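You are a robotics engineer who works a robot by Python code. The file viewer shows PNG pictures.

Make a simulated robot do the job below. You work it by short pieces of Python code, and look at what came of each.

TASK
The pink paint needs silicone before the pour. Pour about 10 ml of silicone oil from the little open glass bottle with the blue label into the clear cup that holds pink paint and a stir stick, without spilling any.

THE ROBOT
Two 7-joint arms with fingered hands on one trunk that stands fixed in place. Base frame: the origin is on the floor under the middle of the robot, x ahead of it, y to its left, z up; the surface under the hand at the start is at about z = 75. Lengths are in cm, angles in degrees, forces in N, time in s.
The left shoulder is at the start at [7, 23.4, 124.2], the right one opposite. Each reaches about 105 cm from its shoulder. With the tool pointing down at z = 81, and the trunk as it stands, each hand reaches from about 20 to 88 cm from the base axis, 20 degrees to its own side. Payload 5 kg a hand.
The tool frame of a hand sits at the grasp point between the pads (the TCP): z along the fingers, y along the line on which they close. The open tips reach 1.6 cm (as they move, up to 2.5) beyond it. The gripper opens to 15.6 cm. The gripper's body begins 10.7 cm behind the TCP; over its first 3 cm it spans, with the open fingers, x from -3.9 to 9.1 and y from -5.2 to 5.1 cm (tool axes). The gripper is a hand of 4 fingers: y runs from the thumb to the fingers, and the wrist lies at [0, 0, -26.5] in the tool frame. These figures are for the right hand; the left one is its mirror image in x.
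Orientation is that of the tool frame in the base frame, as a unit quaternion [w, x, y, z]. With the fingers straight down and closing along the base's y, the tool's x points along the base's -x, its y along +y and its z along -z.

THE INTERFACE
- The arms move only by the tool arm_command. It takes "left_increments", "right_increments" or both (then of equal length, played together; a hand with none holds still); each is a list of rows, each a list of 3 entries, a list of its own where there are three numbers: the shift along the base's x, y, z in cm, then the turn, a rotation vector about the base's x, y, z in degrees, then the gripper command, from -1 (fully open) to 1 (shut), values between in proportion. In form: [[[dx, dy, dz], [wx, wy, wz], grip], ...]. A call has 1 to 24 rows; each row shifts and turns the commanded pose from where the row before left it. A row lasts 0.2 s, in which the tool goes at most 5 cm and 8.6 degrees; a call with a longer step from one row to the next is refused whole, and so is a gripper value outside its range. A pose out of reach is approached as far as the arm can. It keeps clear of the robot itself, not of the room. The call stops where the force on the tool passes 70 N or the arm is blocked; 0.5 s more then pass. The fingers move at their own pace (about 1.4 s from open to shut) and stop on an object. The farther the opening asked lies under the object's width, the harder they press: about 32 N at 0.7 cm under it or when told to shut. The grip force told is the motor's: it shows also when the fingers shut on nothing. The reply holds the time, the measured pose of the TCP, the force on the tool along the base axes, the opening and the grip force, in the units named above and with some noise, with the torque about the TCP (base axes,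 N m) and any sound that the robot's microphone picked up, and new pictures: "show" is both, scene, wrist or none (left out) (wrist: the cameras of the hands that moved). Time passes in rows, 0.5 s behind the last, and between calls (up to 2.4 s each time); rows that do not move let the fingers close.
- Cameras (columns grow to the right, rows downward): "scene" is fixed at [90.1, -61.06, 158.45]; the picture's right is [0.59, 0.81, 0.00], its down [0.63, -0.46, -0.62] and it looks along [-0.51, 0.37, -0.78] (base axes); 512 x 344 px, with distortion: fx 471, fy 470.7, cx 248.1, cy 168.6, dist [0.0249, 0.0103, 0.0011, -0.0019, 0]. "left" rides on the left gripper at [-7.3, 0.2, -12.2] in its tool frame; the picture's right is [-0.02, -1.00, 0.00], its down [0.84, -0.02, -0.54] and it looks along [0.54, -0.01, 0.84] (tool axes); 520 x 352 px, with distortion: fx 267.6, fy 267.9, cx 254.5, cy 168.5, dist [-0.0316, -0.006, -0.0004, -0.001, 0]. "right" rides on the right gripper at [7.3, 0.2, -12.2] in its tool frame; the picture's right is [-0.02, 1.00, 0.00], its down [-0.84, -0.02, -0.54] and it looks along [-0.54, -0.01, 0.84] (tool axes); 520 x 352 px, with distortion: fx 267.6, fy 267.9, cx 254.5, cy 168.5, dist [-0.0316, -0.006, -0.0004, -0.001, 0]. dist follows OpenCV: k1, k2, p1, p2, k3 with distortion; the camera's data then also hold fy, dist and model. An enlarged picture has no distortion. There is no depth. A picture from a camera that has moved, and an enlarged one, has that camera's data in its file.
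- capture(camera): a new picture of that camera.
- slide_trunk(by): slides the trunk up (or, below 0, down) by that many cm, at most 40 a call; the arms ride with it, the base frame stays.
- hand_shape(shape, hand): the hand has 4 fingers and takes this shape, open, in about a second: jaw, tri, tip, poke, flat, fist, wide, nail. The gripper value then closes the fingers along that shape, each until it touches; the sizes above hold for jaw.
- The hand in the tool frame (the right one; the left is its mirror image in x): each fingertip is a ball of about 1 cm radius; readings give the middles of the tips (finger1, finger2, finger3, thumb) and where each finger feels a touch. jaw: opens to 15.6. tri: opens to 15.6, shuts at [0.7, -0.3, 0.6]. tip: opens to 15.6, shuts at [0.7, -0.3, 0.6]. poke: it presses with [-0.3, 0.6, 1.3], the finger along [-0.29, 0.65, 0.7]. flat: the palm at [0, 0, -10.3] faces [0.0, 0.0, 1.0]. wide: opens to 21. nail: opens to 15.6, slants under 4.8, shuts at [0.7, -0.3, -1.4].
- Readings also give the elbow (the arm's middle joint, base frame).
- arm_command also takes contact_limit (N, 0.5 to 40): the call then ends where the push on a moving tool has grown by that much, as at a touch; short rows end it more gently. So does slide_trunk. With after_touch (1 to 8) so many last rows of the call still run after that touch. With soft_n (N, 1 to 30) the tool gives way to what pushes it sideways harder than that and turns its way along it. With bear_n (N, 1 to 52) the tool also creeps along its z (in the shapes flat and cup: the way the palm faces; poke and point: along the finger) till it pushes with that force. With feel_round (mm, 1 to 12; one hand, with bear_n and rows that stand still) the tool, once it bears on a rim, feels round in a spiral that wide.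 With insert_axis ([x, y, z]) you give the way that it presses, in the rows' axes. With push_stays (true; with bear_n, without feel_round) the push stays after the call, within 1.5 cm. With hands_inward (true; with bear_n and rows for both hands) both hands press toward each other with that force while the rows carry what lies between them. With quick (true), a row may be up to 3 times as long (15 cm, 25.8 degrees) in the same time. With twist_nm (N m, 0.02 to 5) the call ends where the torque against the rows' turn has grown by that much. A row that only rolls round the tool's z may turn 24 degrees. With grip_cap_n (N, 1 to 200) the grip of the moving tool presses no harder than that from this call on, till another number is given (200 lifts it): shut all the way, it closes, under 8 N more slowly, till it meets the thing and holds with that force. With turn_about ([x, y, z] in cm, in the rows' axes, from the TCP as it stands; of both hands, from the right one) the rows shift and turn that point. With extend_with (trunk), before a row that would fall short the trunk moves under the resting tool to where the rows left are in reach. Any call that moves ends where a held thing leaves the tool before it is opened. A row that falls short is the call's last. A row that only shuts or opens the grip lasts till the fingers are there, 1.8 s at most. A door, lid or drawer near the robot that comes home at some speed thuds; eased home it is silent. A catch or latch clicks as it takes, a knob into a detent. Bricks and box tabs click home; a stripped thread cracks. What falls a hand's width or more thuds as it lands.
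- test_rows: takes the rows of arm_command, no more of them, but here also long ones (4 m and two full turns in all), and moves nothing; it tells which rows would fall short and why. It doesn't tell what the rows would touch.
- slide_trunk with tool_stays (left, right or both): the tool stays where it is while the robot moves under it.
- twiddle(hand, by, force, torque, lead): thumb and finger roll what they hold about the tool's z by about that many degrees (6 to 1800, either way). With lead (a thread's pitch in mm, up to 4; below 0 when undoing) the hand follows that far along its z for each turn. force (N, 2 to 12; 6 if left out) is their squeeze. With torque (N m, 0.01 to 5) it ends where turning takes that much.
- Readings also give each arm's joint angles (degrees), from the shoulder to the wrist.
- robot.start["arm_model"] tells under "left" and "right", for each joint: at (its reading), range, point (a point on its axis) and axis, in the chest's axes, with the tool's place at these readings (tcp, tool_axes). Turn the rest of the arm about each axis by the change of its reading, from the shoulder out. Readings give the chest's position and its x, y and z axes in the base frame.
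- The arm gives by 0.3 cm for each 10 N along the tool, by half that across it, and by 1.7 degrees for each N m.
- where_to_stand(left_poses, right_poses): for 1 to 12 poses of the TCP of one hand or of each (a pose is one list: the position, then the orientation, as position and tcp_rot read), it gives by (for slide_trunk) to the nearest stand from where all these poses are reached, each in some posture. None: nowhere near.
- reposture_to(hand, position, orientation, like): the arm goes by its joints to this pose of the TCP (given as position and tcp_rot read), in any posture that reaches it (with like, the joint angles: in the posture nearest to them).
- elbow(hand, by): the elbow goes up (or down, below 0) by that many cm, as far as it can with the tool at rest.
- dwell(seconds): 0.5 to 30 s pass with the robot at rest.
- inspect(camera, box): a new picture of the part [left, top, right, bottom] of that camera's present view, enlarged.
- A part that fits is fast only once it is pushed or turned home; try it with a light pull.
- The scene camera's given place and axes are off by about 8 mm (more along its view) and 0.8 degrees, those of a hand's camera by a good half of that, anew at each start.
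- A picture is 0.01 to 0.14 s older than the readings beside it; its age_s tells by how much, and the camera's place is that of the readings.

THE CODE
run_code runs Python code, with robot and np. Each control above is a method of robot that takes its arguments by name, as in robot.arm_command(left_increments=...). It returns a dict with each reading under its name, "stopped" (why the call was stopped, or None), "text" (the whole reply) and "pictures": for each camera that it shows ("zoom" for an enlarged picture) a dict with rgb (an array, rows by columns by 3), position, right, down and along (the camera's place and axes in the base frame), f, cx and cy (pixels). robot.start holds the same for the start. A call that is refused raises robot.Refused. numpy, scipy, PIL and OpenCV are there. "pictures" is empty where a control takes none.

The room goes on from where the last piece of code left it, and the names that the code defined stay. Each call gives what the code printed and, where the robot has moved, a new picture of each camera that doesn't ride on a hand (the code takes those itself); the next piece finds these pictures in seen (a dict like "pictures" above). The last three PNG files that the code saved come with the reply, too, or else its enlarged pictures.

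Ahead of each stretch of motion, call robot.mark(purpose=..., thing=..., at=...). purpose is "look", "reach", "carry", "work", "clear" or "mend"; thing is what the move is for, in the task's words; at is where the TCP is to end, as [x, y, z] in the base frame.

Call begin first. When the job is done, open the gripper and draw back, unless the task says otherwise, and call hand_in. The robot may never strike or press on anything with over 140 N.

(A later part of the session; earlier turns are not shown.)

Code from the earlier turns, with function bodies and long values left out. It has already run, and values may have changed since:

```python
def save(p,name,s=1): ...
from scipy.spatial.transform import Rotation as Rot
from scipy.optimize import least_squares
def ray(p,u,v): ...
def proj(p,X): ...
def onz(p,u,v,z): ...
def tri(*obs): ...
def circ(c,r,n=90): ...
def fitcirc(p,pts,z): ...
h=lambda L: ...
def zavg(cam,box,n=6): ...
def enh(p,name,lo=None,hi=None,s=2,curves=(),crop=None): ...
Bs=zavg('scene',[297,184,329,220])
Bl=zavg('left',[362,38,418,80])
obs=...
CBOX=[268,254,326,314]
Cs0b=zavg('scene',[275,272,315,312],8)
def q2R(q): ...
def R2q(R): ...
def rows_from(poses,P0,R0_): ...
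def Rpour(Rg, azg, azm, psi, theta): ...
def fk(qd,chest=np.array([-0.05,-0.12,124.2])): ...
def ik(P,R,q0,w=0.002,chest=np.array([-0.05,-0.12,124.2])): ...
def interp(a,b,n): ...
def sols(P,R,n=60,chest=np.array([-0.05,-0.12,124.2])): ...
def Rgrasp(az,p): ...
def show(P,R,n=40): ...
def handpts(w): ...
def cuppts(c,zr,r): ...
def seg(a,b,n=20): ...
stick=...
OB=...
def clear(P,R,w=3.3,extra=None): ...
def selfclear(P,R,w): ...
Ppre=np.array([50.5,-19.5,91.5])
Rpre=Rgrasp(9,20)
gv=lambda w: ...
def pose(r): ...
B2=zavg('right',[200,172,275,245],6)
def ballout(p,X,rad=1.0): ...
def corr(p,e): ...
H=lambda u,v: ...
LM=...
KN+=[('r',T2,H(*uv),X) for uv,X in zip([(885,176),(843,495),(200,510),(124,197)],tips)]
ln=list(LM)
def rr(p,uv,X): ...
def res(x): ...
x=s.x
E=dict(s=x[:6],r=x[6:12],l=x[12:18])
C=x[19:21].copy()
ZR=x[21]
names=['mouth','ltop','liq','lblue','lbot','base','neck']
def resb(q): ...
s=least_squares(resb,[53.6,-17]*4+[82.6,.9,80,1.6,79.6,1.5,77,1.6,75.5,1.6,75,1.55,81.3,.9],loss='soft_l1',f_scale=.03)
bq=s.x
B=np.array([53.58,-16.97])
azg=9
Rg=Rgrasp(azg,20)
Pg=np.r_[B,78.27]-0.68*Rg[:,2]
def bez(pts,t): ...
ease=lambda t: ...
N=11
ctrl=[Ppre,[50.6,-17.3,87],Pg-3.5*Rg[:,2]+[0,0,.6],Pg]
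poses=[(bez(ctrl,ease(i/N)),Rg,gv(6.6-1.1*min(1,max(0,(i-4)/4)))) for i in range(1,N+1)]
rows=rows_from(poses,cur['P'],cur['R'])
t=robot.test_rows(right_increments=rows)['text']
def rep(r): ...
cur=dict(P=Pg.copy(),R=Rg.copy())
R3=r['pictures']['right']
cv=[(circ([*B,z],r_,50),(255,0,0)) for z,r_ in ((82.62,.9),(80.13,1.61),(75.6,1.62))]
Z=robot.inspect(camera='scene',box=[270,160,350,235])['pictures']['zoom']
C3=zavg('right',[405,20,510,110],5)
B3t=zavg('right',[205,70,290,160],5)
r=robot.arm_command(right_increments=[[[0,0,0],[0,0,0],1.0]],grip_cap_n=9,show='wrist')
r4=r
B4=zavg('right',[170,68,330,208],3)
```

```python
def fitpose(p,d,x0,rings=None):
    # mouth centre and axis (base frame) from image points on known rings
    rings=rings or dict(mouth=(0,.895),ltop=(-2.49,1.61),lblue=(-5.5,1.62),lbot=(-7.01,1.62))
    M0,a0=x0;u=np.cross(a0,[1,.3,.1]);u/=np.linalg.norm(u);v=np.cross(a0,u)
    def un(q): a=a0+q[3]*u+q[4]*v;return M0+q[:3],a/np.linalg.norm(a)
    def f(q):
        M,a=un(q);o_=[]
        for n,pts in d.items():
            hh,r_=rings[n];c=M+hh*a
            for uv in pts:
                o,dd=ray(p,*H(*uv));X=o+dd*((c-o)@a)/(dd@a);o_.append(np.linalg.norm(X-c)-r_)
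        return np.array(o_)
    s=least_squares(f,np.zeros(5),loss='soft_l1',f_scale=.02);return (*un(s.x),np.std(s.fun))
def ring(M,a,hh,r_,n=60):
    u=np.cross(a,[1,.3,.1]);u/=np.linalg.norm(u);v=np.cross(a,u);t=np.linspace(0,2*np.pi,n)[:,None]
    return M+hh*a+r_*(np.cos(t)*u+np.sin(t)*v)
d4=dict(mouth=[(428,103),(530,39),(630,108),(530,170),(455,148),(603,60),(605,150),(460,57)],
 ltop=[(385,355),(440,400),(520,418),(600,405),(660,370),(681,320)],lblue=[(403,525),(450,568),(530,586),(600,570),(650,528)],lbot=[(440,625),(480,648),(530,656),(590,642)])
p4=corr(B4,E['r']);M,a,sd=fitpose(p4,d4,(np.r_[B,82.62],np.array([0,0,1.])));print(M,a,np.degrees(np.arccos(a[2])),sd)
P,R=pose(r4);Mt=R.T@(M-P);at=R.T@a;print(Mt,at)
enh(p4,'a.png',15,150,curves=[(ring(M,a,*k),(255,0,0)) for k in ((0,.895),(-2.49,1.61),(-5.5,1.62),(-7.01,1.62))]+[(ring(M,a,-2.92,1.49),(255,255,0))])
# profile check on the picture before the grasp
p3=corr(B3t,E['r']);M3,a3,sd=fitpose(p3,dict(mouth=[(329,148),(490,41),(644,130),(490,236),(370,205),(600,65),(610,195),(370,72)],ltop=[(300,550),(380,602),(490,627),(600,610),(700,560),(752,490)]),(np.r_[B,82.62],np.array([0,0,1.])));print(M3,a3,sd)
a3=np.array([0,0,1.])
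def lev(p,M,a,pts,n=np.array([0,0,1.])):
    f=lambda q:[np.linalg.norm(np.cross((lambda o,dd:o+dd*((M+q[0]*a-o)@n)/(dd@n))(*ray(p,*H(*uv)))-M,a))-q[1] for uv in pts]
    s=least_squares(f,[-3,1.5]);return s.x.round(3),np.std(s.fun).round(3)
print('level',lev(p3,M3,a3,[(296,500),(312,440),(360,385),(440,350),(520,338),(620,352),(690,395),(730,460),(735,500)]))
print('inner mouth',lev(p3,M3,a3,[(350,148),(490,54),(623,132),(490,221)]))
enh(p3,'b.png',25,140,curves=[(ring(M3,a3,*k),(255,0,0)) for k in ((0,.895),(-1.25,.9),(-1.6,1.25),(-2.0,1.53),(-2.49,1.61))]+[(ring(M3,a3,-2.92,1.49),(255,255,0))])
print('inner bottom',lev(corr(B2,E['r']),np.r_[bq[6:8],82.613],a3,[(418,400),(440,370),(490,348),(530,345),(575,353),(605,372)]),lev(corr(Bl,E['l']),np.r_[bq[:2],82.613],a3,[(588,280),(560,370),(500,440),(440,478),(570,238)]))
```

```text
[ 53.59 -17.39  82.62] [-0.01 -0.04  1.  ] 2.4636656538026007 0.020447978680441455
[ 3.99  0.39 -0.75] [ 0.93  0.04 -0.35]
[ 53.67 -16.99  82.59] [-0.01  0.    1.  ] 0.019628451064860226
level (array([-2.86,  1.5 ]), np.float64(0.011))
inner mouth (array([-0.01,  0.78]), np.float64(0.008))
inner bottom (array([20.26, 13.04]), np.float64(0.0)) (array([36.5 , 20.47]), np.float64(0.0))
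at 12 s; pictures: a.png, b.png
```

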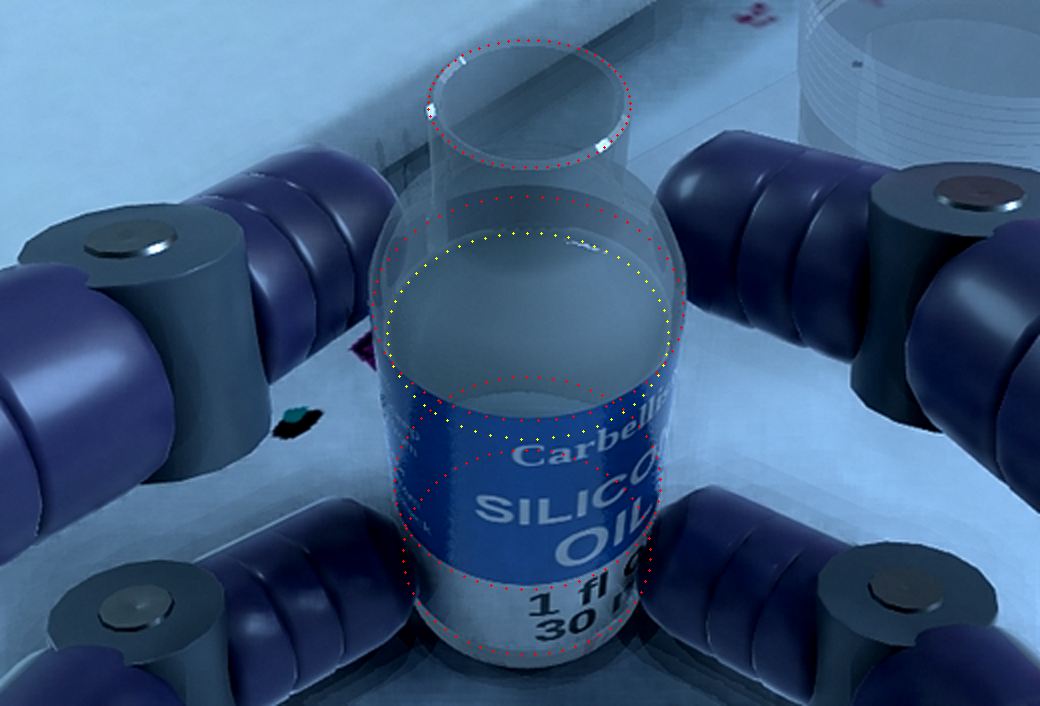

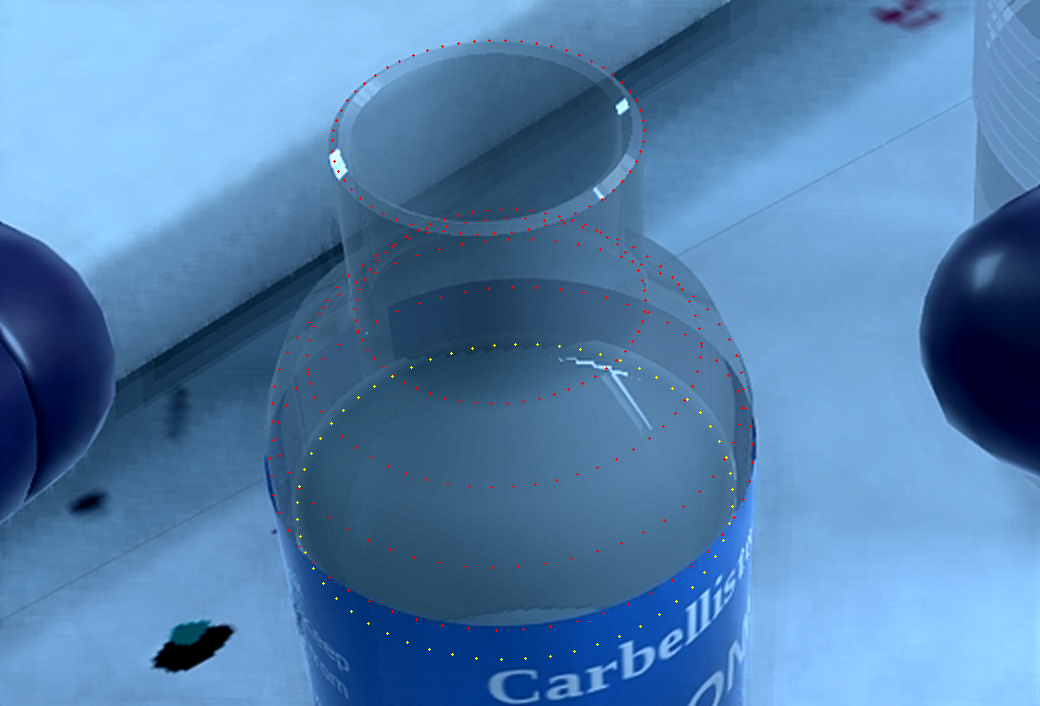

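```python
sets=[(corr(B2,E['r']),np.r_[bq[6:8],82.613],[(418,400),(440,370),(490,348),(530,345),(575,353),(605,372)]),(corr(Bl,E['l']),np.r_[bq[:2],82.613],[(588,280),(560,370),(500,440),(440,478),(570,238)]),(p3,M3,[(470,614),(530,608),(590,609)]),(corr(Bs,E['s']),np.r_[bq[2:4],82.613],[(430,347),(500,340),(560,355),(595,378)])]
f=lambda q:[np.hypot(*(onz(p,*H(*uv),M_[2]+q[0])[:2]-M_[:2]))-q[1] for p,M_,pts in sets for uv in pts]
s=least_squares(f,[-7.2,1.4]);print('floor',s.x,np.std(s.fun))
def prof(hb): return np.array([[hb,1.35],[hb+.2,1.5],[-2.3,1.5],[-2.0,1.43],[-1.6,1.16],[-1.28,.8],[-1.2,.78],[0,.78]])
def vol(theta,head=0,hb=-7.2):
    pr=prof(hb);hs=np.linspace(hb,0,600);rs=np.interp(hs,*pr.T);t=np.radians(theta)
    # points with height h*cos t - u*sin t below the lip's (-0.78 sin t)+head
    u0=(hs*np.cos(t)+.78*np.sin(t)-head)/np.sin(t);d=np.clip(u0/rs,-1,1)
    return float(np.trapezoid(rs**2*(np.arccos(d)-d*np.sqrt(1-d*d)),hs))
for hb in (-7.0,-7.3):
    print(hb,'V0',round(np.pi*2.25*(-2.86-hb)-.1,1),{t:round(vol(t,0,hb),1) for t in (68,70,72,74,76,78,79,80,81,82,83,84,86,88,90)})
print('with 1.5 mm head',{t:round(vol(t,.15),1) for t in (74,76,78,80,82,84,86,88,90)})
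def tiltR(azm,th): m=np.radians(azm);return Rot.from_rotvec(np.array([-np.sin(m),np.cos(m),0])*np.radians(th)).as_matrix()
def align(a,b):
    v=np.cross(a,b);n=np.linalg.norm(v);return Rot.from_rotvec(v/n*np.arctan2(n,a@b)).as_matrix()
def pourpose(th,lipz,azm=-115,psi=55,back=.6):
    R=Rpour(Rg,azg,azm,psi,th);m=np.array([np.cos(np.radians(azm)),np.sin(np.radians(azm)),0]);b=tiltR(azm,th)@[0,0,1]
    R=align(R@at,b)@R;n=tiltR(azm,th)@m
    return np.r_[C,lipz]-back*m-.85*n-R@Mt,R
def botsph(): return np.array([[*(Mt+hh*at),r_] for hh,r_ in ((-.4,.95),(-1,.95),(-2.6,1.65),(-3.5,1.65),(-4.5,1.65),(-5.5,1.65),(-6.3,1.65))]+[[*X,.3] for X in ring(Mt,at,-7.45,1.35,12)])
off=np.array([.25,.5,.55]);OB['stick']=stick+off;OB['pink']=cuppts(C,ZR+.1,3.75);OB['water']=cuppts([60.5,-22.6],82.4,3.05)
for psi in (55,65):
  for th,lz in ((45,90.5),(55,89),(62,88),(70,87.3),(76,86.8),(82,86.5)):
    P,R=pourpose(th,lz,psi=psi);print(psi,th,lz,P,clear(P,R,2.6,botsph()))
```

```text
floor [-5.49  1.2 ] 0.055915833715813774
-7.0 V0 29.2 {68: 31.5, 70: 30.0, 72: 28.1, 74: 25.9, 76: 23.6, 78: 21.1, 79: 19.9, 80: 18.6, 81: 17.4, 82: 16.1, 83: 14.9, 84: 13.7, 86: 11.3, 88: 9.0, 90: 6.8}
-7.3 V0 31.3 {68: 33.6, 70: 32.1, 72: 30.2, 74: 28.0, 76: 25.4, 78: 22.8, 79: 21.4, 80: 20.1, 81: 18.7, 82: 17.4, 83: 16.0, 84: 14.7, 86: 12.1, 88: 9.6, 90: 7.2}
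with 1.5 mm head {74: 29.8, 76: 27.5, 78: 25.0, 80: 22.3, 82: 19.7, 84: 17.0, 86: 14.4, 88: 11.9, 90: 9.4}
55 45 90.5 [ 67.8  -28.34  88.78] {'pink': 1.4, 'water': 4.1, 'stick': 3.6, 'canvas': 9.2, 'others': 14.5, 'dropper': 18.7, 'table': 9.9}
55 55 89 [ 67.9  -28.13  87.99] {'pink': 1.3, 'water': 3.4, 'stick': 3.7, 'canvas': 8.3, 'others': 14.4, 'dropper': 17.8, 'table': 9.3}
55 62 88 [ 67.94 -28.04  87.51] {'pink': 1.1, 'water': 3.0, 'stick': 3.7, 'canvas': 7.8, 'others': 14.2, 'dropper': 17.3, 'table': 9.1}
55 70 87.3 [ 67.95 -28.02  87.41] {'pink': 1.1, 'water': 3.1, 'stick': 3.7, 'canvas': 7.8, 'others': 14.1, 'dropper': 16.9, 'table': 9.3}
55 76 86.8 [ 67.93 -28.05  87.36] {'pink': 0.8, 'water': 3.1, 'stick': 3.7, 'canvas': 7.9, 'others': 14.0, 'dropper': 16.5, 'table': 9.5}
55 82 86.5 [ 67.9  -28.13  87.5 ] {'pink': 0.6, 'water': 3.4, 'stick': 3.7, 'canvas': 8.2, 'others': 13.1, 'dropper': 16.3, 'table': 9.7}
65 45 90.5 [ 67.92 -28.38  88.8 ] {'pink': 1.4, 'water': 4.5, 'stick': 4.0, 'canvas': 9.2, 'others': 14.7, 'dropper': 19.3, 'table': 9.9}
65 55 89 [ 68.02 -28.17  88.01] {'pink': 1.3, 'water': 4.0, 'stick': 4.0, 'canvas': 8.3, 'others': 14.7, 'dropper': 18.4, 'table': 9.3}
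65 62 88 [ 68.06 -28.09  87.53] {'pink': 1.1, 'water': 3.7, 'stick': 4.0, 'canvas': 7.8, 'others': 14.6, 'dropper': 17.8, 'table': 9.1}
65 70 87.3 [ 68.07 -28.07  87.43] {'pink': 1.1, 'water': 3.8, 'stick': 4.0, 'canvas': 7.8, 'others': 14.3, 'dropper': 17.5, 'table': 9.3}
65 76 86.8 [ 68.05 -28.1   87.38] {'pink': 0.9, 'water': 3.9, 'stick': 3.9, 'canvas': 7.9, 'others': 14.1, 'dropper': 17.2, 'table': 9.6}
65 82 86.5 [ 68.02 -28.18  87.53] {'pink': 0.8, 'water': 4.2, 'stick': 3.9, 'canvas': 8.3, 'others': 13.7, 'dropper': 17.1, 'table': 10.0}
at 12 s; pictures: none, as the robot has not moved
```

```python
AZM,PSI=-115,55
Pe,Re=pourpose(58,88.7)
N=24;ctrl=[Pg,Pg+[0,0,13],[58.5,-20.5,92],Pe]
rv=Rot.from_matrix(Re@Rg.T).as_rotvec();print(np.degrees(np.linalg.norm(rv)))
def trap(t,a=.25):
    t=np.clip(t,0,1);v=1/(1-a)
    return v*t*t/(2*a) if t<a else (1-v*(1-t)**2/(2*a) if t>1-a else v*(t-a/2))
poses=[(bez(ctrl,trap(i/N,.22)),Rot.from_rotvec(rv*trap((i-5)/(N-5),.22)).as_matrix()@Rg,1) for i in range(1,N+1)]
rowsC=rows_from(poses,cur['P'],cur['R'])
q=np.array(r4['right_joint angles'])
for (P,R,_),row in zip(poses,rowsC):
    c=clear(P,R,2.6,botsph());q,e=ik(P,R,q,w=.003)
    print(P.round(1),round(np.linalg.norm(row[0]),1),round(np.linalg.norm(row[1]),1),'tilt',np.degrees(np.arccos((R@at)[2])).round(0),c['pink'],c['water'],c['stick'],q.round(0))
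print(robot.test_rows(right_increments=rowsC)['text'])
ext=poses[1::2]+[(*pourpose(th,lz),1) for th,lz in ((70,87.4),(80,86.8),(90,86.8))]
print(robot.test_rows(right_increments=rows_from(ext,cur['P'],cur['R']))['text'])
```

```text
101.61027672054085
[ 52.9 -17.1  78.7] 0.2 0.0 tilt 2.0 12.6 2.9 14.9 [  38.   67. -103.  117.  -56.  -58. -147.]
[ 53.  -17.1  79.3] 0.6 0.0 tilt 2.0 12.5 2.9 14.9 [  38.   68. -103.  118.  -55.  -58. -147.]
[ 53.  -17.1  80.2] 0.9 0.0 tilt 2.0 12.3 2.7 14.8 [  38.   69. -103.  119.  -55.  -58. -148.]
[ 53.1 -17.1  81.4] 1.2 0.0 tilt 2.0 12.2 2.7 14.7 [  39.   70. -102.  121.  -54.  -58. -149.]
[ 53.2 -17.2  82.9] 1.4 0.0 tilt 2.0 12.1 3.1 14.6 [  39.   71. -102.  123.  -52.  -57. -151.]
[ 53.5 -17.4  84.3] 1.5 0.8 tilt 3.0 12.1 3.3 14.3 [  40.   73. -101.  126.  -51.  -57. -152.]
[ 53.8 -17.6  85.7] 1.4 2.5 tilt 4.0 12.0 3.0 13.9 [  41.   73. -101.  128.  -48.  -59. -152.]
[ 54.3 -17.9  86.8] 1.2 4.1 tilt 7.0 11.9 2.7 13.5 [  41.   73. -100.  129.  -44.  -61. -152.]
[ 54.8 -18.3  87.7] 1.1 5.7 tilt 10.0 11.6 2.6 13.1 [  41.   72.  -98.  131.  -39.  -65. -151.]
[ 55.4 -18.7  88.5] 1.1 6.8 tilt 14.0 11.2 2.7 12.6 [  41.   70.  -97.  132.  -33.  -69. -149.]
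[ 56.1 -19.2  89.1] 1.1 6.9 tilt 18.0 10.7 2.9 12.1 [  42.   69.  -95.  133.  -28.  -73. -147.]
[ 56.9 -19.7  89.6] 1.1 6.9 tilt 22.0 10.1 3.1 11.5 [  42.   67.  -92.  133.  -22.  -76. -145.]
[ 57.8 -20.3  89.9] 1.1 6.9 tilt 26.0 9.4 3.3 10.7 [  43.   65.  -90.  133.  -17.  -80. -142.]
[ 58.7 -21.   90.1] 1.2 6.9 tilt 30.0 8.6 3.6 9.9 [  43.   64.  -87.  133.  -11.  -82. -139.]
[ 59.7 -21.8  90.2] 1.3 6.9 tilt 34.0 7.7 3.9 8.9 [  44.   62.  -84.  132.   -5.  -85. -136.]
[ 60.8 -22.6  90.1] 1.4 6.9 tilt 38.0 6.8 3.9 8.0 [  44.   61.  -82.  130.    0.  -86. -133.]
[ 62.  -23.5  89.9] 1.5 6.9 tilt 42.0 5.7 3.4 7.0 [  45.   59.  -79.  128.    6.  -88. -130.]
[ 63.2 -24.4  89.6] 1.6 6.9 tilt 45.0 4.7 3.1 6.1 [  45.   58.  -76.  125.   11.  -89. -128.]
[ 64.5 -25.4  89.2] 1.7 6.9 tilt 49.0 3.7 3.1 5.2 [  46.   56.  -73.  123.   16.  -89. -125.]
[ 65.7 -26.3  88.8] 1.5 6.8 tilt 52.0 2.8 3.1 4.5 [  46.   55.  -70.  119.   21.  -90. -122.]
[ 66.7 -27.1  88.4] 1.3 5.7 tilt 55.0 2.1 3.2 4.1 [  46.   54.  -68.  117.   25.  -90. -120.]
[ 67.4 -27.6  88.2] 0.9 4.1 tilt 57.0 1.7 3.3 3.8 [  46.   53.  -67.  115.   28.  -90. -119.]
[ 67.8 -28.   88. ] 0.6 2.5 tilt 58.0 1.4 3.3 3.7 [  46.   52.  -66.  113.   29.  -90. -118.]
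[ 67.9 -28.1  87.9] 0.2 0.8 tilt 58.0 1.4 3.4 3.7 [  46.   52.  -65.  113.   30.  -90. -118.]
every row is in reach
right fingertips at the last pose, as now bent (base frame): [[65.6, -30.3, 86.7], [66.5, -26.1, 85.7], [70.5, -26.3, 87.8], [69.5, -30.5, 88.8]]
every row is in reach
right fingertips at the last pose, as now bent (base frame): [[66.0, -29.5, 85.8], [66.9, -25.4, 87.2], [70.3, -26.8, 89.8], [69.3, -30.9, 88.3]]
at 12 s; pictures: scene
```

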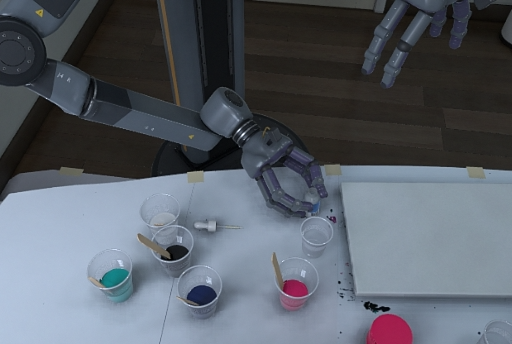

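```python
robot.mark(purpose='carry',thing='little glass bottle with the blue label',at=Pe.round(1).tolist())
r=robot.arm_command(right_increments=rowsC,show='wrist');rep(r);r5=r
cur=dict(P=Pe.copy(),R=Re.copy())
save(r['pictures']['right'],'a.png',2)
def model(r): P,R=pose(r);return P+R@Mt,R@at
M,a=model(r);print(M,np.degrees(np.arccos(a[2])))
RG=((0,.895),(-2.45,1.62),(-5.5,1.62),(-7.01,1.62))
B5=zavg('right',[170,68,330,208],3);enh(corr(B5,E['r']),'b.png',15,150,curves=[(ring(M,a,*k),(255,0,0)) for k in RG])
S5=zavg('scene',[262,228,346,314],3);enh(corr(S5,E['s']),'c.png',15,170,curves=[(ring(M,a,*k,30),(255,0,0)) for k in RG]+[(circ([*C,ZR],3.69,40),(0,255,0))])
```

```text
{'stopped': None, 't': 17.0, 'right_position': [67.92, -28.0, 87.87], 'right_tcp_rot': [0.058, -0.637, 0.718, -0.275], 'right_ft_force': [0.1, 0.5, -0.6], 'right_ft_torque': [-0.01, 0.01, 0.0], 'right_width': 2.11, 'right_grip_force': 9.2, 'right_fingertips': [[2.21, 2.29, 0.69], [-2.14, 2.09, 0.64], [-2.21, -1.96, 0.55], [2.27, -1.73, 0.55]], 'right_touch': [[2.11, 1.79, 0.33], [-2.04, 1.47, 0.92], [-2.08, -1.4, 0.94], [2.12, -1.18, 0.28]], 'right_joint angles': [48.0, 52.9, -67.1, 113.1, 30.6, -89.8, -117.0], 'right_elbow': [25.57, -49.7, 109.19], "right joints allow a turn about the tool's z of": [300.0, -60.0], 'chest position': [-0.04, -0.07, 124.02]}
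[ 66.52 -31.52  89.38] 57.98099488537518
at 18 s; pictures: scene, a.png, b.png, c.png
```

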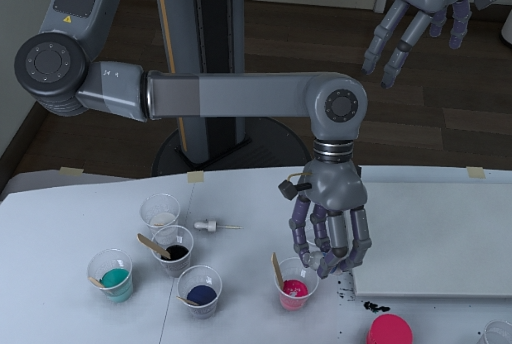

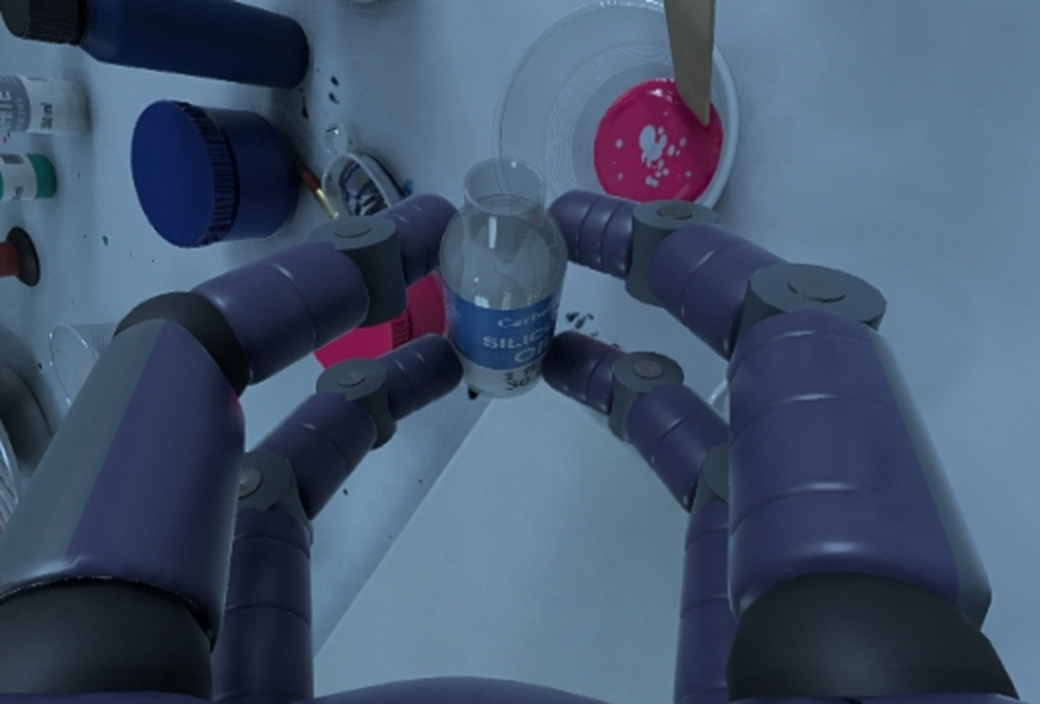

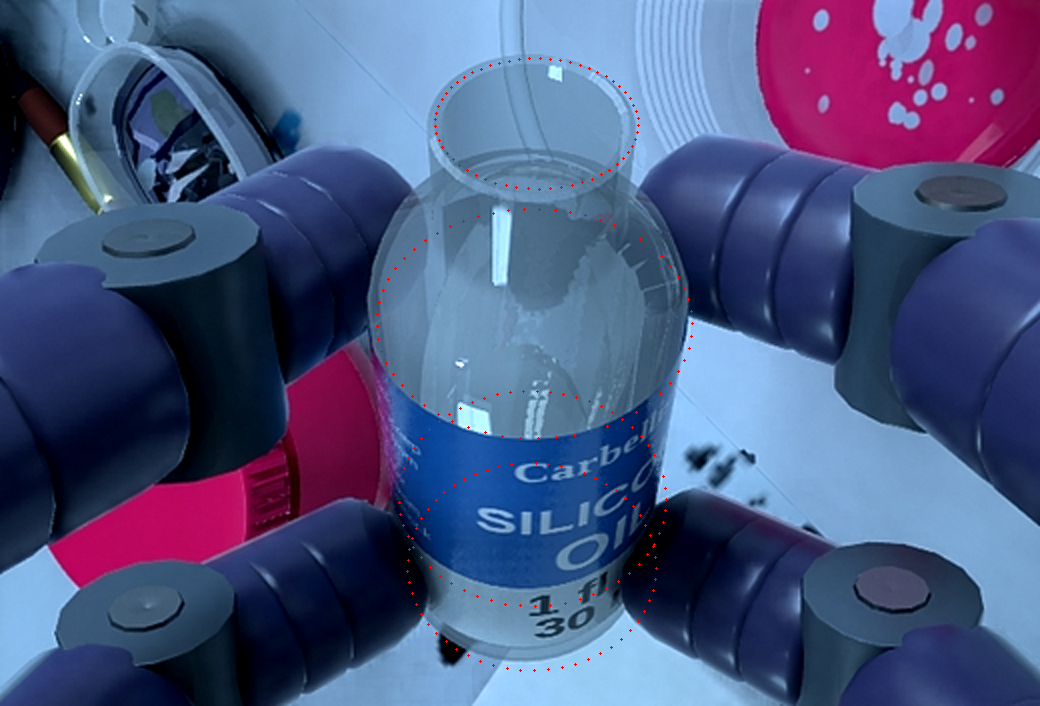

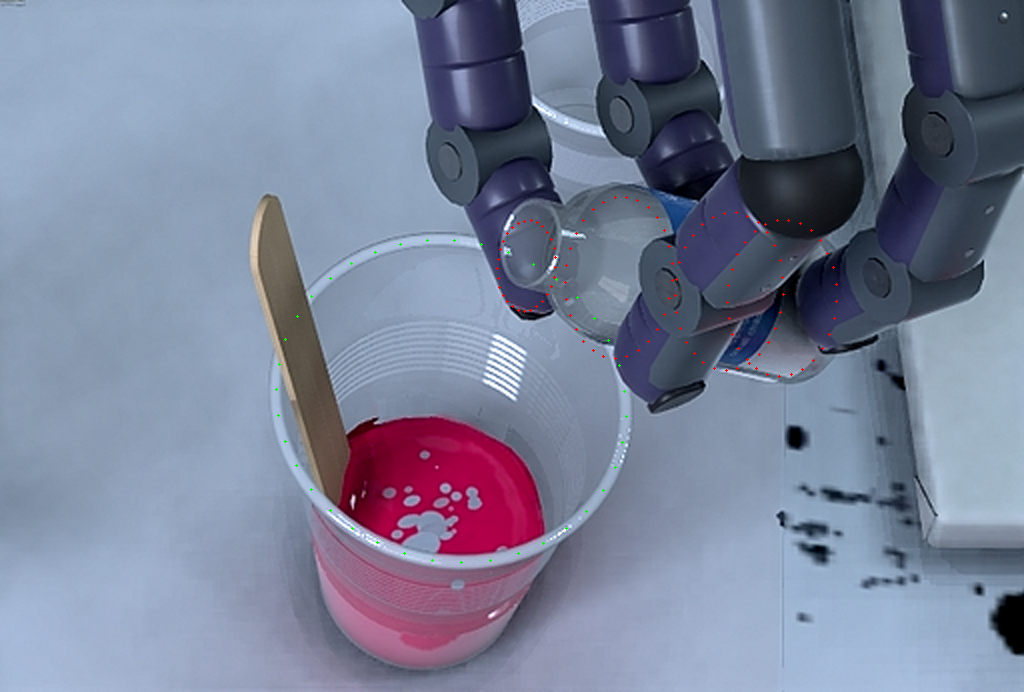

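```python
d5=dict(mouth=[(428,128),(530,55),(634,125),(530,199),(455,178),(605,75),(608,175),(460,75)],
 ltop=[(390,380),(450,422),(530,438),(600,425),(660,385),(685,335)],lblue=[(415,545),(460,577),(530,590),(590,578),(630,550)],lbot=[(445,618),(490,644),(530,649),(590,636)])
p5=corr(B5,E['r']);M,a,sd=fitpose(p5,d5,model(r5));print(M,a,'tilt',np.degrees(np.arccos(a[2])),sd)
P,R=pose(r5);print(R.T@(M-P),R.T@a,np.degrees(np.arccos((R.T@a)@at)))
N5=zavg('right',[205,70,300,165],4);enh(N5,'a.png',40,150)
K5=zavg('right',[280,20,380,115],3);enh(K5,'b.png',15,160)
Z=zavg('scene',[255,190,385,320],3);enh(Z,'c.png',30,170)
```

```text
[ 66.49 -31.49  89.56] [-0.38 -0.73  0.57] tilt 55.015949898366934 0.01939086819577819
[ 4.02  0.34 -0.93] [ 0.91  0.04 -0.41] 3.7358325958439793
at 20 s; pictures: a.png, b.png, c.png
```

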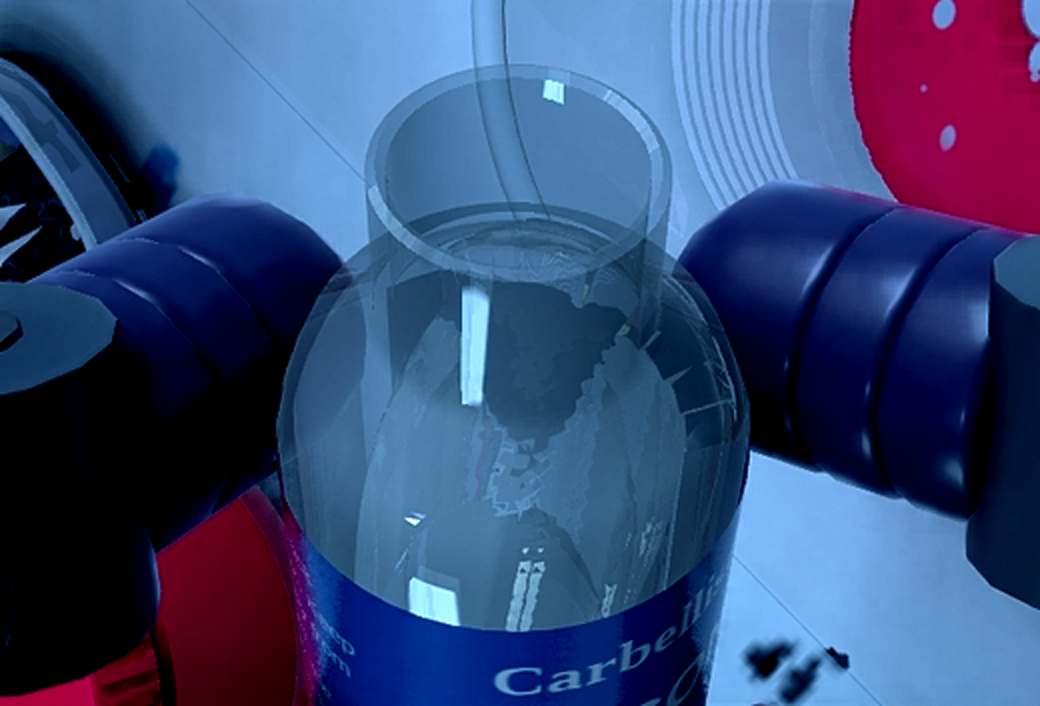

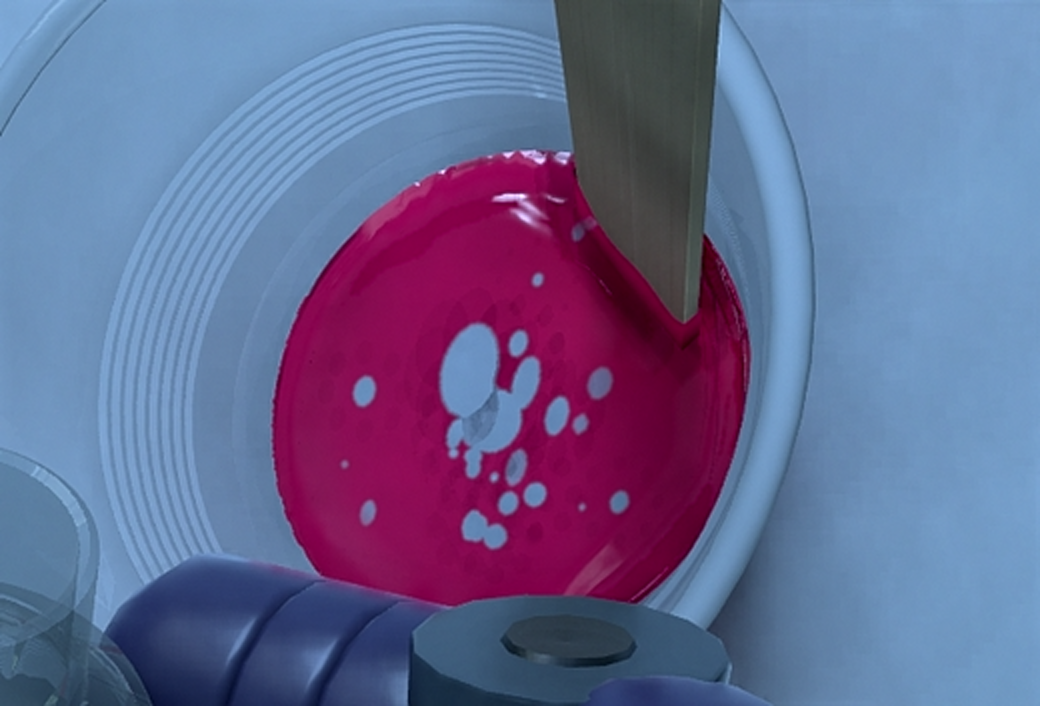

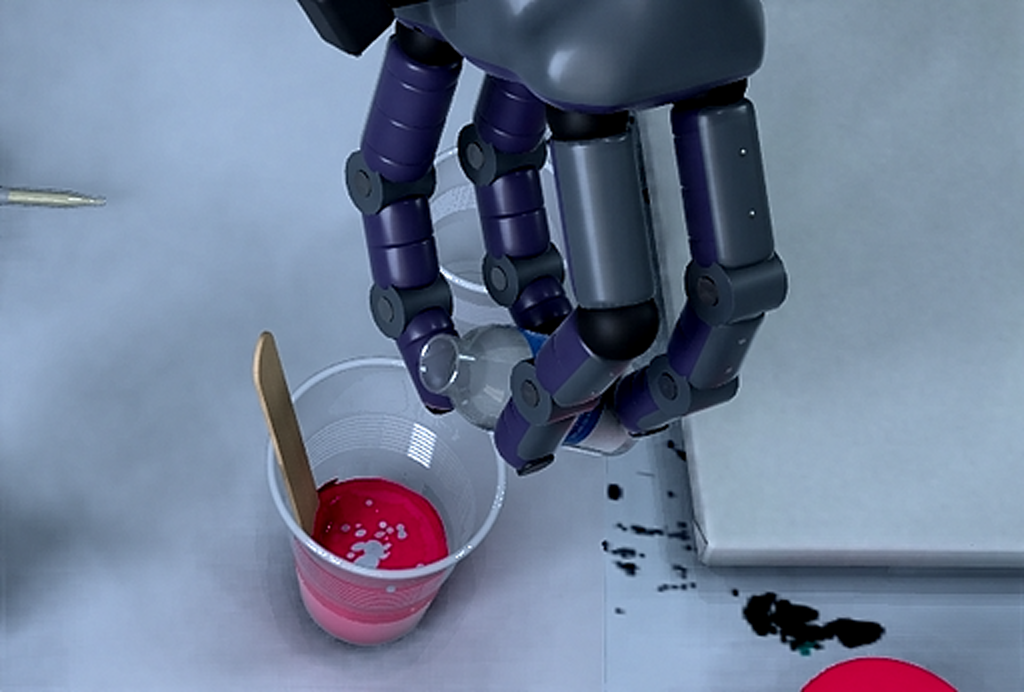

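```python
Cs5=zavg('scene',[275,272,315,312],3);enh(Cs5,'a.png',20,170)
Cs5a=zavg('scene',CBOX,3)
def red(p):
    a=p['f32'];return (a[...,0]-a[...,1])/(a.sum(2)+1)
def edges(p,cols):
    m=red(p);out=[]
    for c in cols:
        col=m[:,c-2:c+3].mean(1);i=np.argmax(col>.25);out.append(i-1+(.25-col[i-1])/(col[i]-col[i-1]))
    return np.array(out)
cols=[210,225,240,255,270];print(edges(Cs0b,cols),edges(Cs5,cols),Cs5['f'])
S6=zavg('scene',[300,215,325,270],1)
Sb=zavg('scene',[300,250,345,280],3);enh(Sb,'b.png',30,170)
N6=zavg('right',[205,70,300,165],3);enh(N6,'c.png',40,150)
print(robot.capture(camera='scene')['text'])
```

```text
[68.21 66.28 65.97 68.06 70.94] [69.61 68.15 67.08 67.29 71.22] 4091.5
taken
at 20 s; pictures: a.png, b.png, c.png
```

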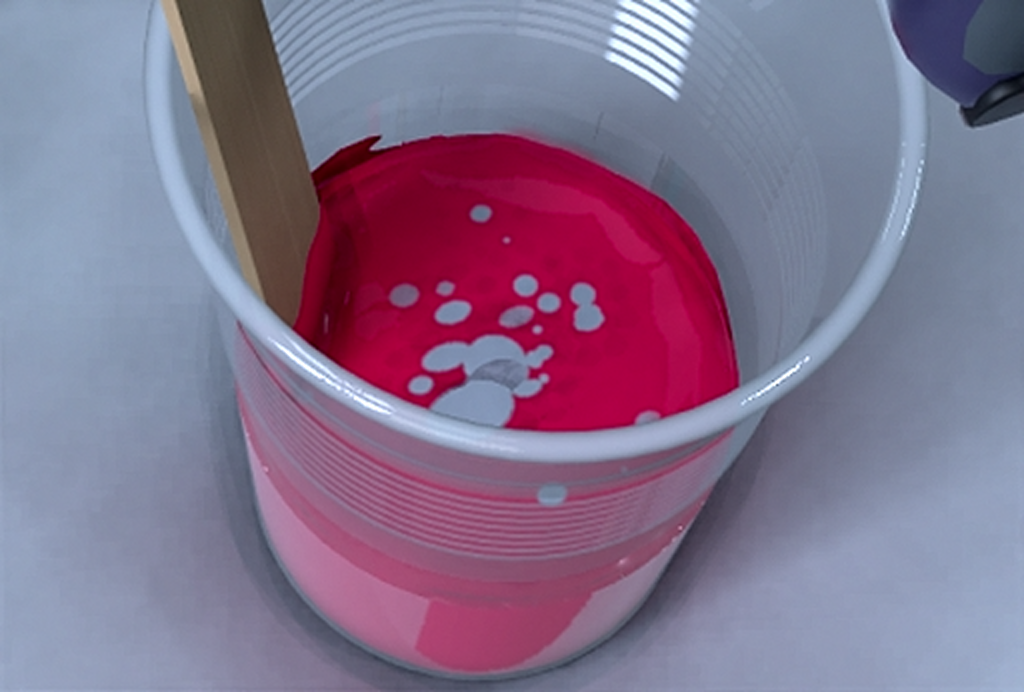

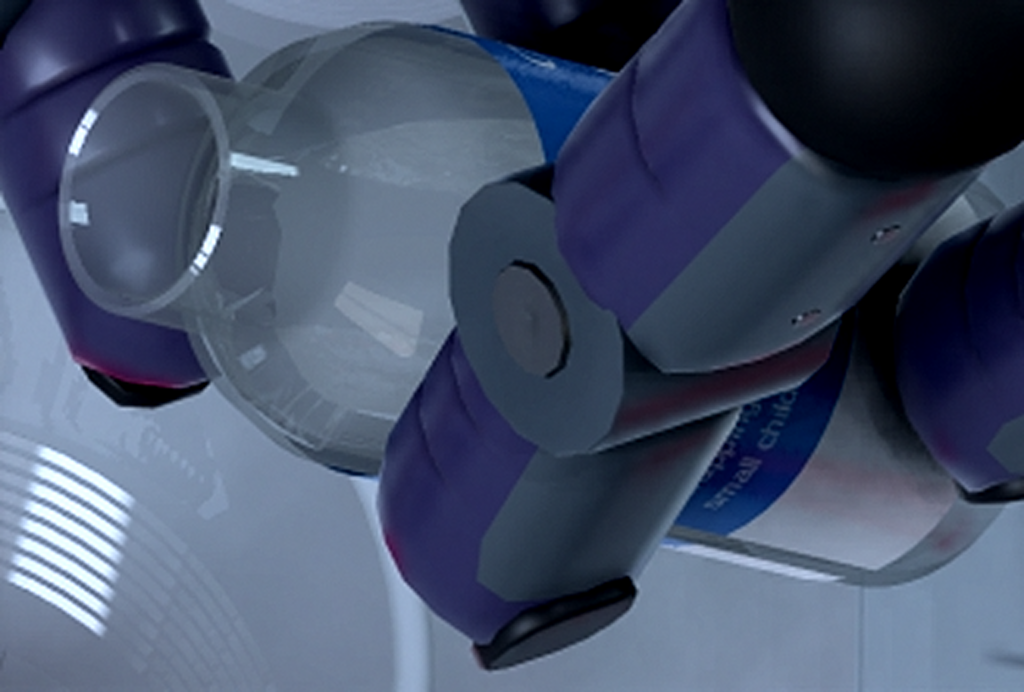

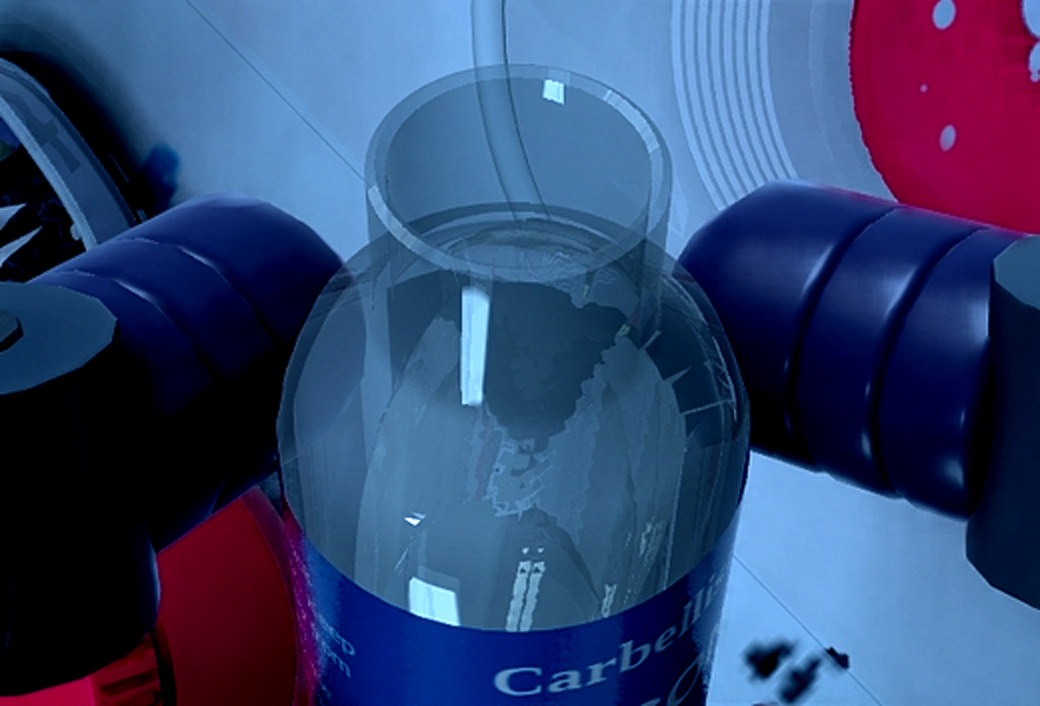

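```python
M5,a5=M.copy(),a.copy()
def headfor(th,V,hb=-7.1):
    from scipy.optimize import brentq
    return brentq(lambda hd:vol(th,hd,hb)-V,-6,3)
def waterline(M,a,V,hb=-7.1,head=None):
    th=np.degrees(np.arccos(a[2]));hd=headfor(th,V,hb) if head is None else head
    zl=M[2]-.78*np.sin(np.radians(th))+hd
    n=np.array([0,0,-1.]);n-=a*(n@a);n/=np.linalg.norm(n);w=np.cross(a,n)
    pr=prof(hb);pts=[]
    for hh in np.linspace(hb,0,90):
        r_=np.interp(hh,*pr.T);u=(zl-(M+hh*a)[2])/n[2]
        if abs(u)<=r_:
            for sg in (1,-1): pts.append(M+hh*a+u*n+sg*np.sqrt(r_*r_-u*u)*w)
    return np.array(pts),hd
V0=np.pi*2.25*(7.1-2.86)-.1
W,hd=waterline(M5,a5,V0);print(V0,hd)
enh(corr(N6,E['r']),'a.png',40,150,curves=[(W,(255,255,0)),(ring(M5,a5,0,.895),(255,0,0))])
enh(corr(Sb,E['s']),'b.png',50,160,curves=[(W,(255,255,0)),(ring(M5,a5,0,.895),(255,0,0))])
Lz=zavg('left',[300,0,520,150],1);enh(Lz,'c.png',30,150)
```

```text
29.870793915246626 -0.9368973802203607
at 20 s; pictures: a.png, b.png, c.png
```

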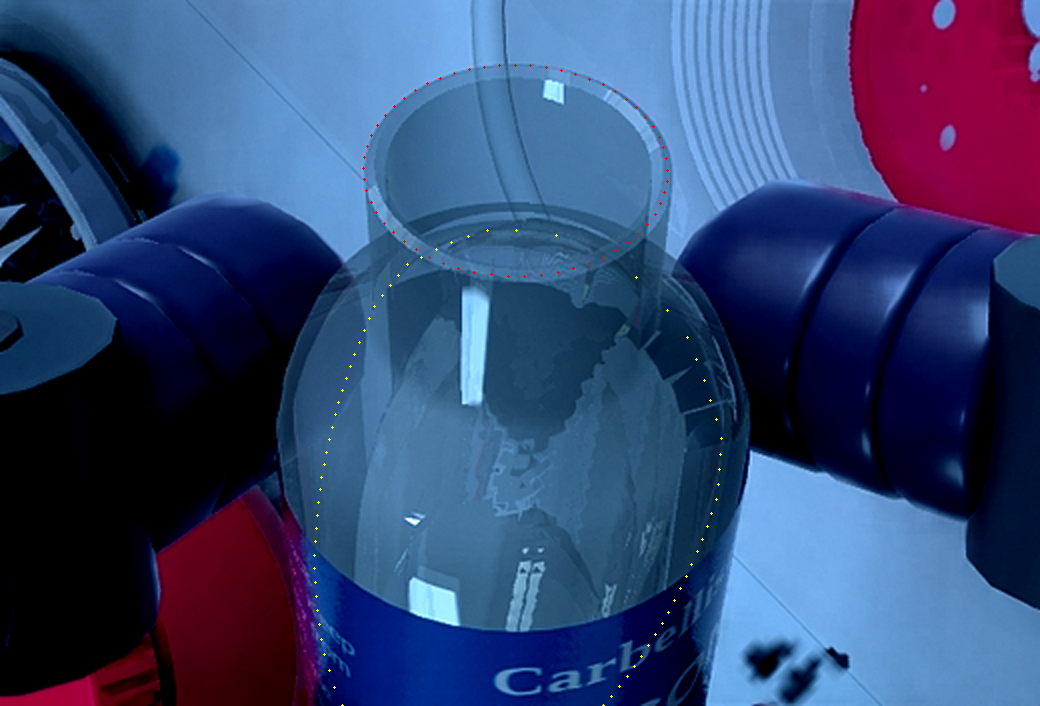

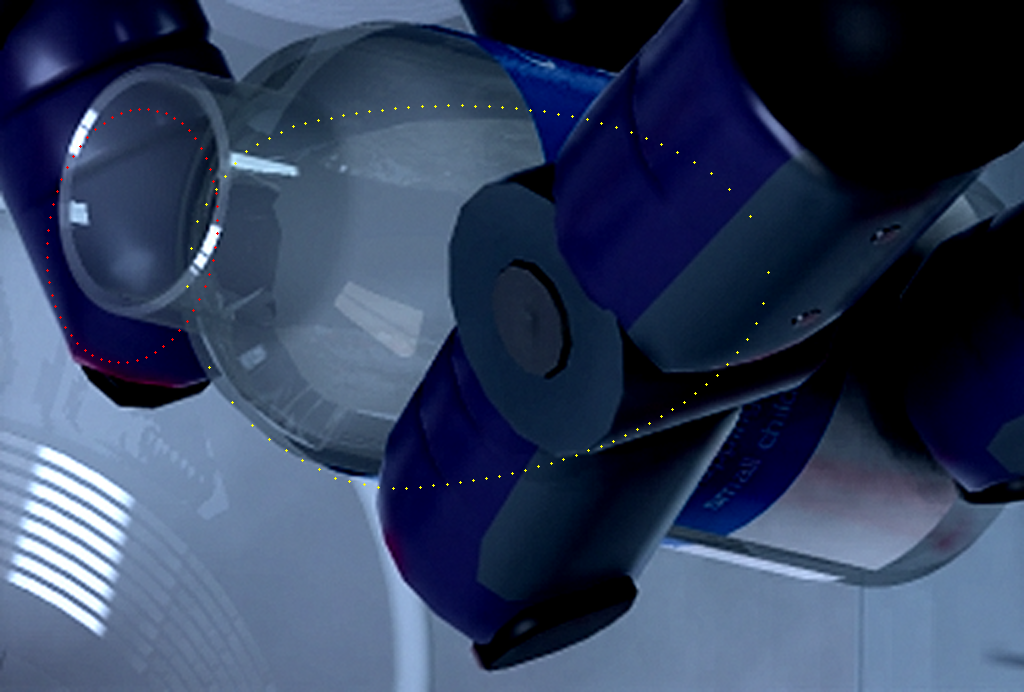

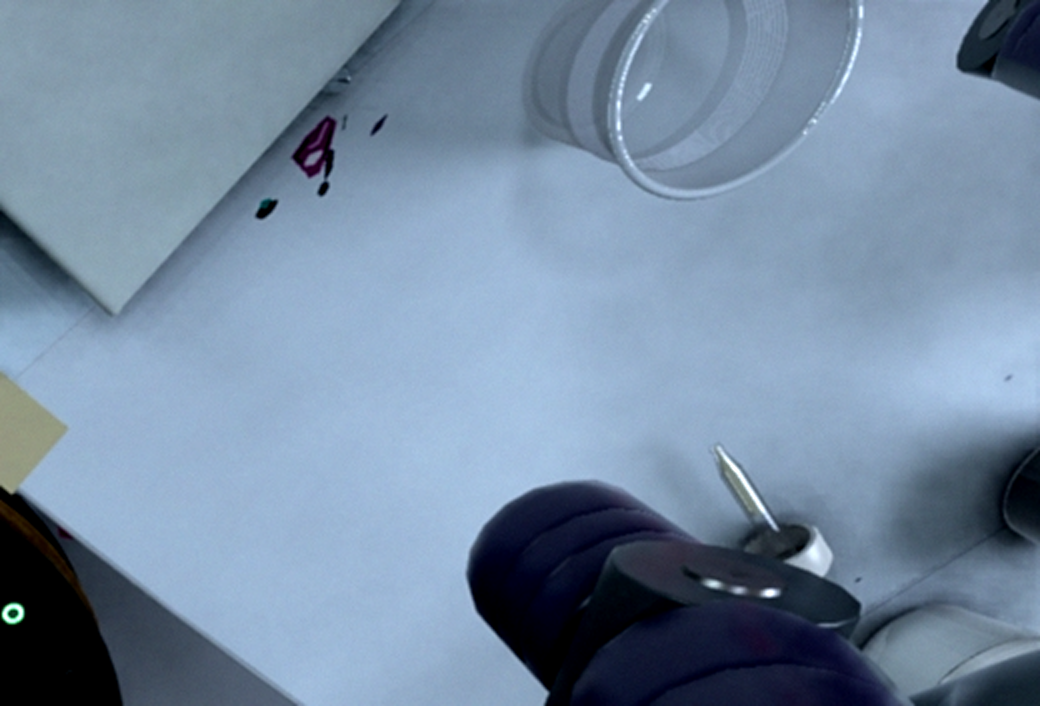

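```python
P,R=pose(r5);Mt=R.T@(M5-P);at=R.T@a5
print('blob',onz(corr(Cs5,E['s']),*H(490,372),77.65),'lip',M5+.8*np.array([-.46*.57,-.89*.57,-.82]),'C',C)
AZM=float(np.degrees(np.arctan2(a5[1],a5[0])));mdir=np.array([np.cos(np.radians(AZM)),np.sin(np.radians(AZM)),0])
def lipof(P,R):
    a=R@at;n=np.array([0,0,-1.]);n-=a*(n@a);n/=np.linalg.norm(n);return P+R@Mt+.85*n
def tiltof(R): return float(np.degrees(np.arccos((R@at)[2])))
print(AZM,lipof(cur['P'],cur['R']),tiltof(cur['R']))
LIP=lipof(cur['P'],cur['R'])[:2].copy()
def tiltposes(th,lipz,n,hold=0,lipxy=None):
    th0=tiltof(cur['R']);L0=lipof(cur['P'],cur['R']);L1=np.r_[LIP if lipxy is None else lipxy,lipz];out=[]
    for i in range(1,n+1):
        s=ease(i/n);R=tiltR(AZM,(th-th0)*s)@cur['R'];out.append((L0+(L1-L0)*s-lipof(np.zeros(3),R),R,1))
    return out+[out[-1]]*hold
def go(poses,show='wrist',**k):
    global cur
    r=robot.arm_command(right_increments=rows_from(poses,cur['P'],cur['R']),show=show,**k)
    cur=dict(P=poses[-1][0].copy(),R=poses[-1][1].copy());return r
def look(r,tag=''):
    M,a=model(r);print('t',r['t'],r['stopped'],'tilt',np.degrees(np.arccos(a[2])).round(1),'lip',lipof(*pose(r)),'width',r['right_width'],r['right_ft_force'])
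    if 'right' in r['pictures']: save(r['pictures']['right'],'a.png',2)
    N=zavg('right',[200,25,375,165],1);enh(corr(N,E['r']),'b.png',25,160,curves=[(ring(M,a,*k,30),(255,0,0)) for k in RG[:2]])
    Cs=zavg('scene',[275,272,315,312],2);enh(Cs,'c.png',20,170)
    cols=list(range(200,290,10));d=edges(Cs0b,cols)-edges(Cs,cols);print('edge rise px',d.round(1),d.mean().round(2))
    return N,Cs
poses=tiltposes(61,88.3,8);print(clear(poses[-1][0],poses[-1][1],2.6,botsph()))
robot.mark(purpose='work',thing='pour silicone oil into the clear cup with pink paint',at=poses[-1][0].round(1).tolist())
r=go(poses);N7,Cs7=look(r)
```

```text
blob [ 66.16 -32.57  77.65] lip [ 66.28 -31.9   88.9 ] C [ 66.07 -32.55]
-117.56702044924306 [ 66.25 -32.    88.9 ] 55.02779123020558
{'pink': 1.3, 'water': 3.3, 'stick': 3.7, 'canvas': 8.0, 'others': 14.3, 'dropper': 17.3, 'table': 9.3}
t 21.4 None tilt 60.7 lip [ 66.32 -32.04  88.31] width 2.11 [0.2, -0.5, -1.0]
edge rise px [-1.5 -1.4 -1.  -1.7 -1.1  0.5  0.7 -0.2  0.3] -0.6
at 23 s; pictures: scene, a.png, b.png, c.png
```

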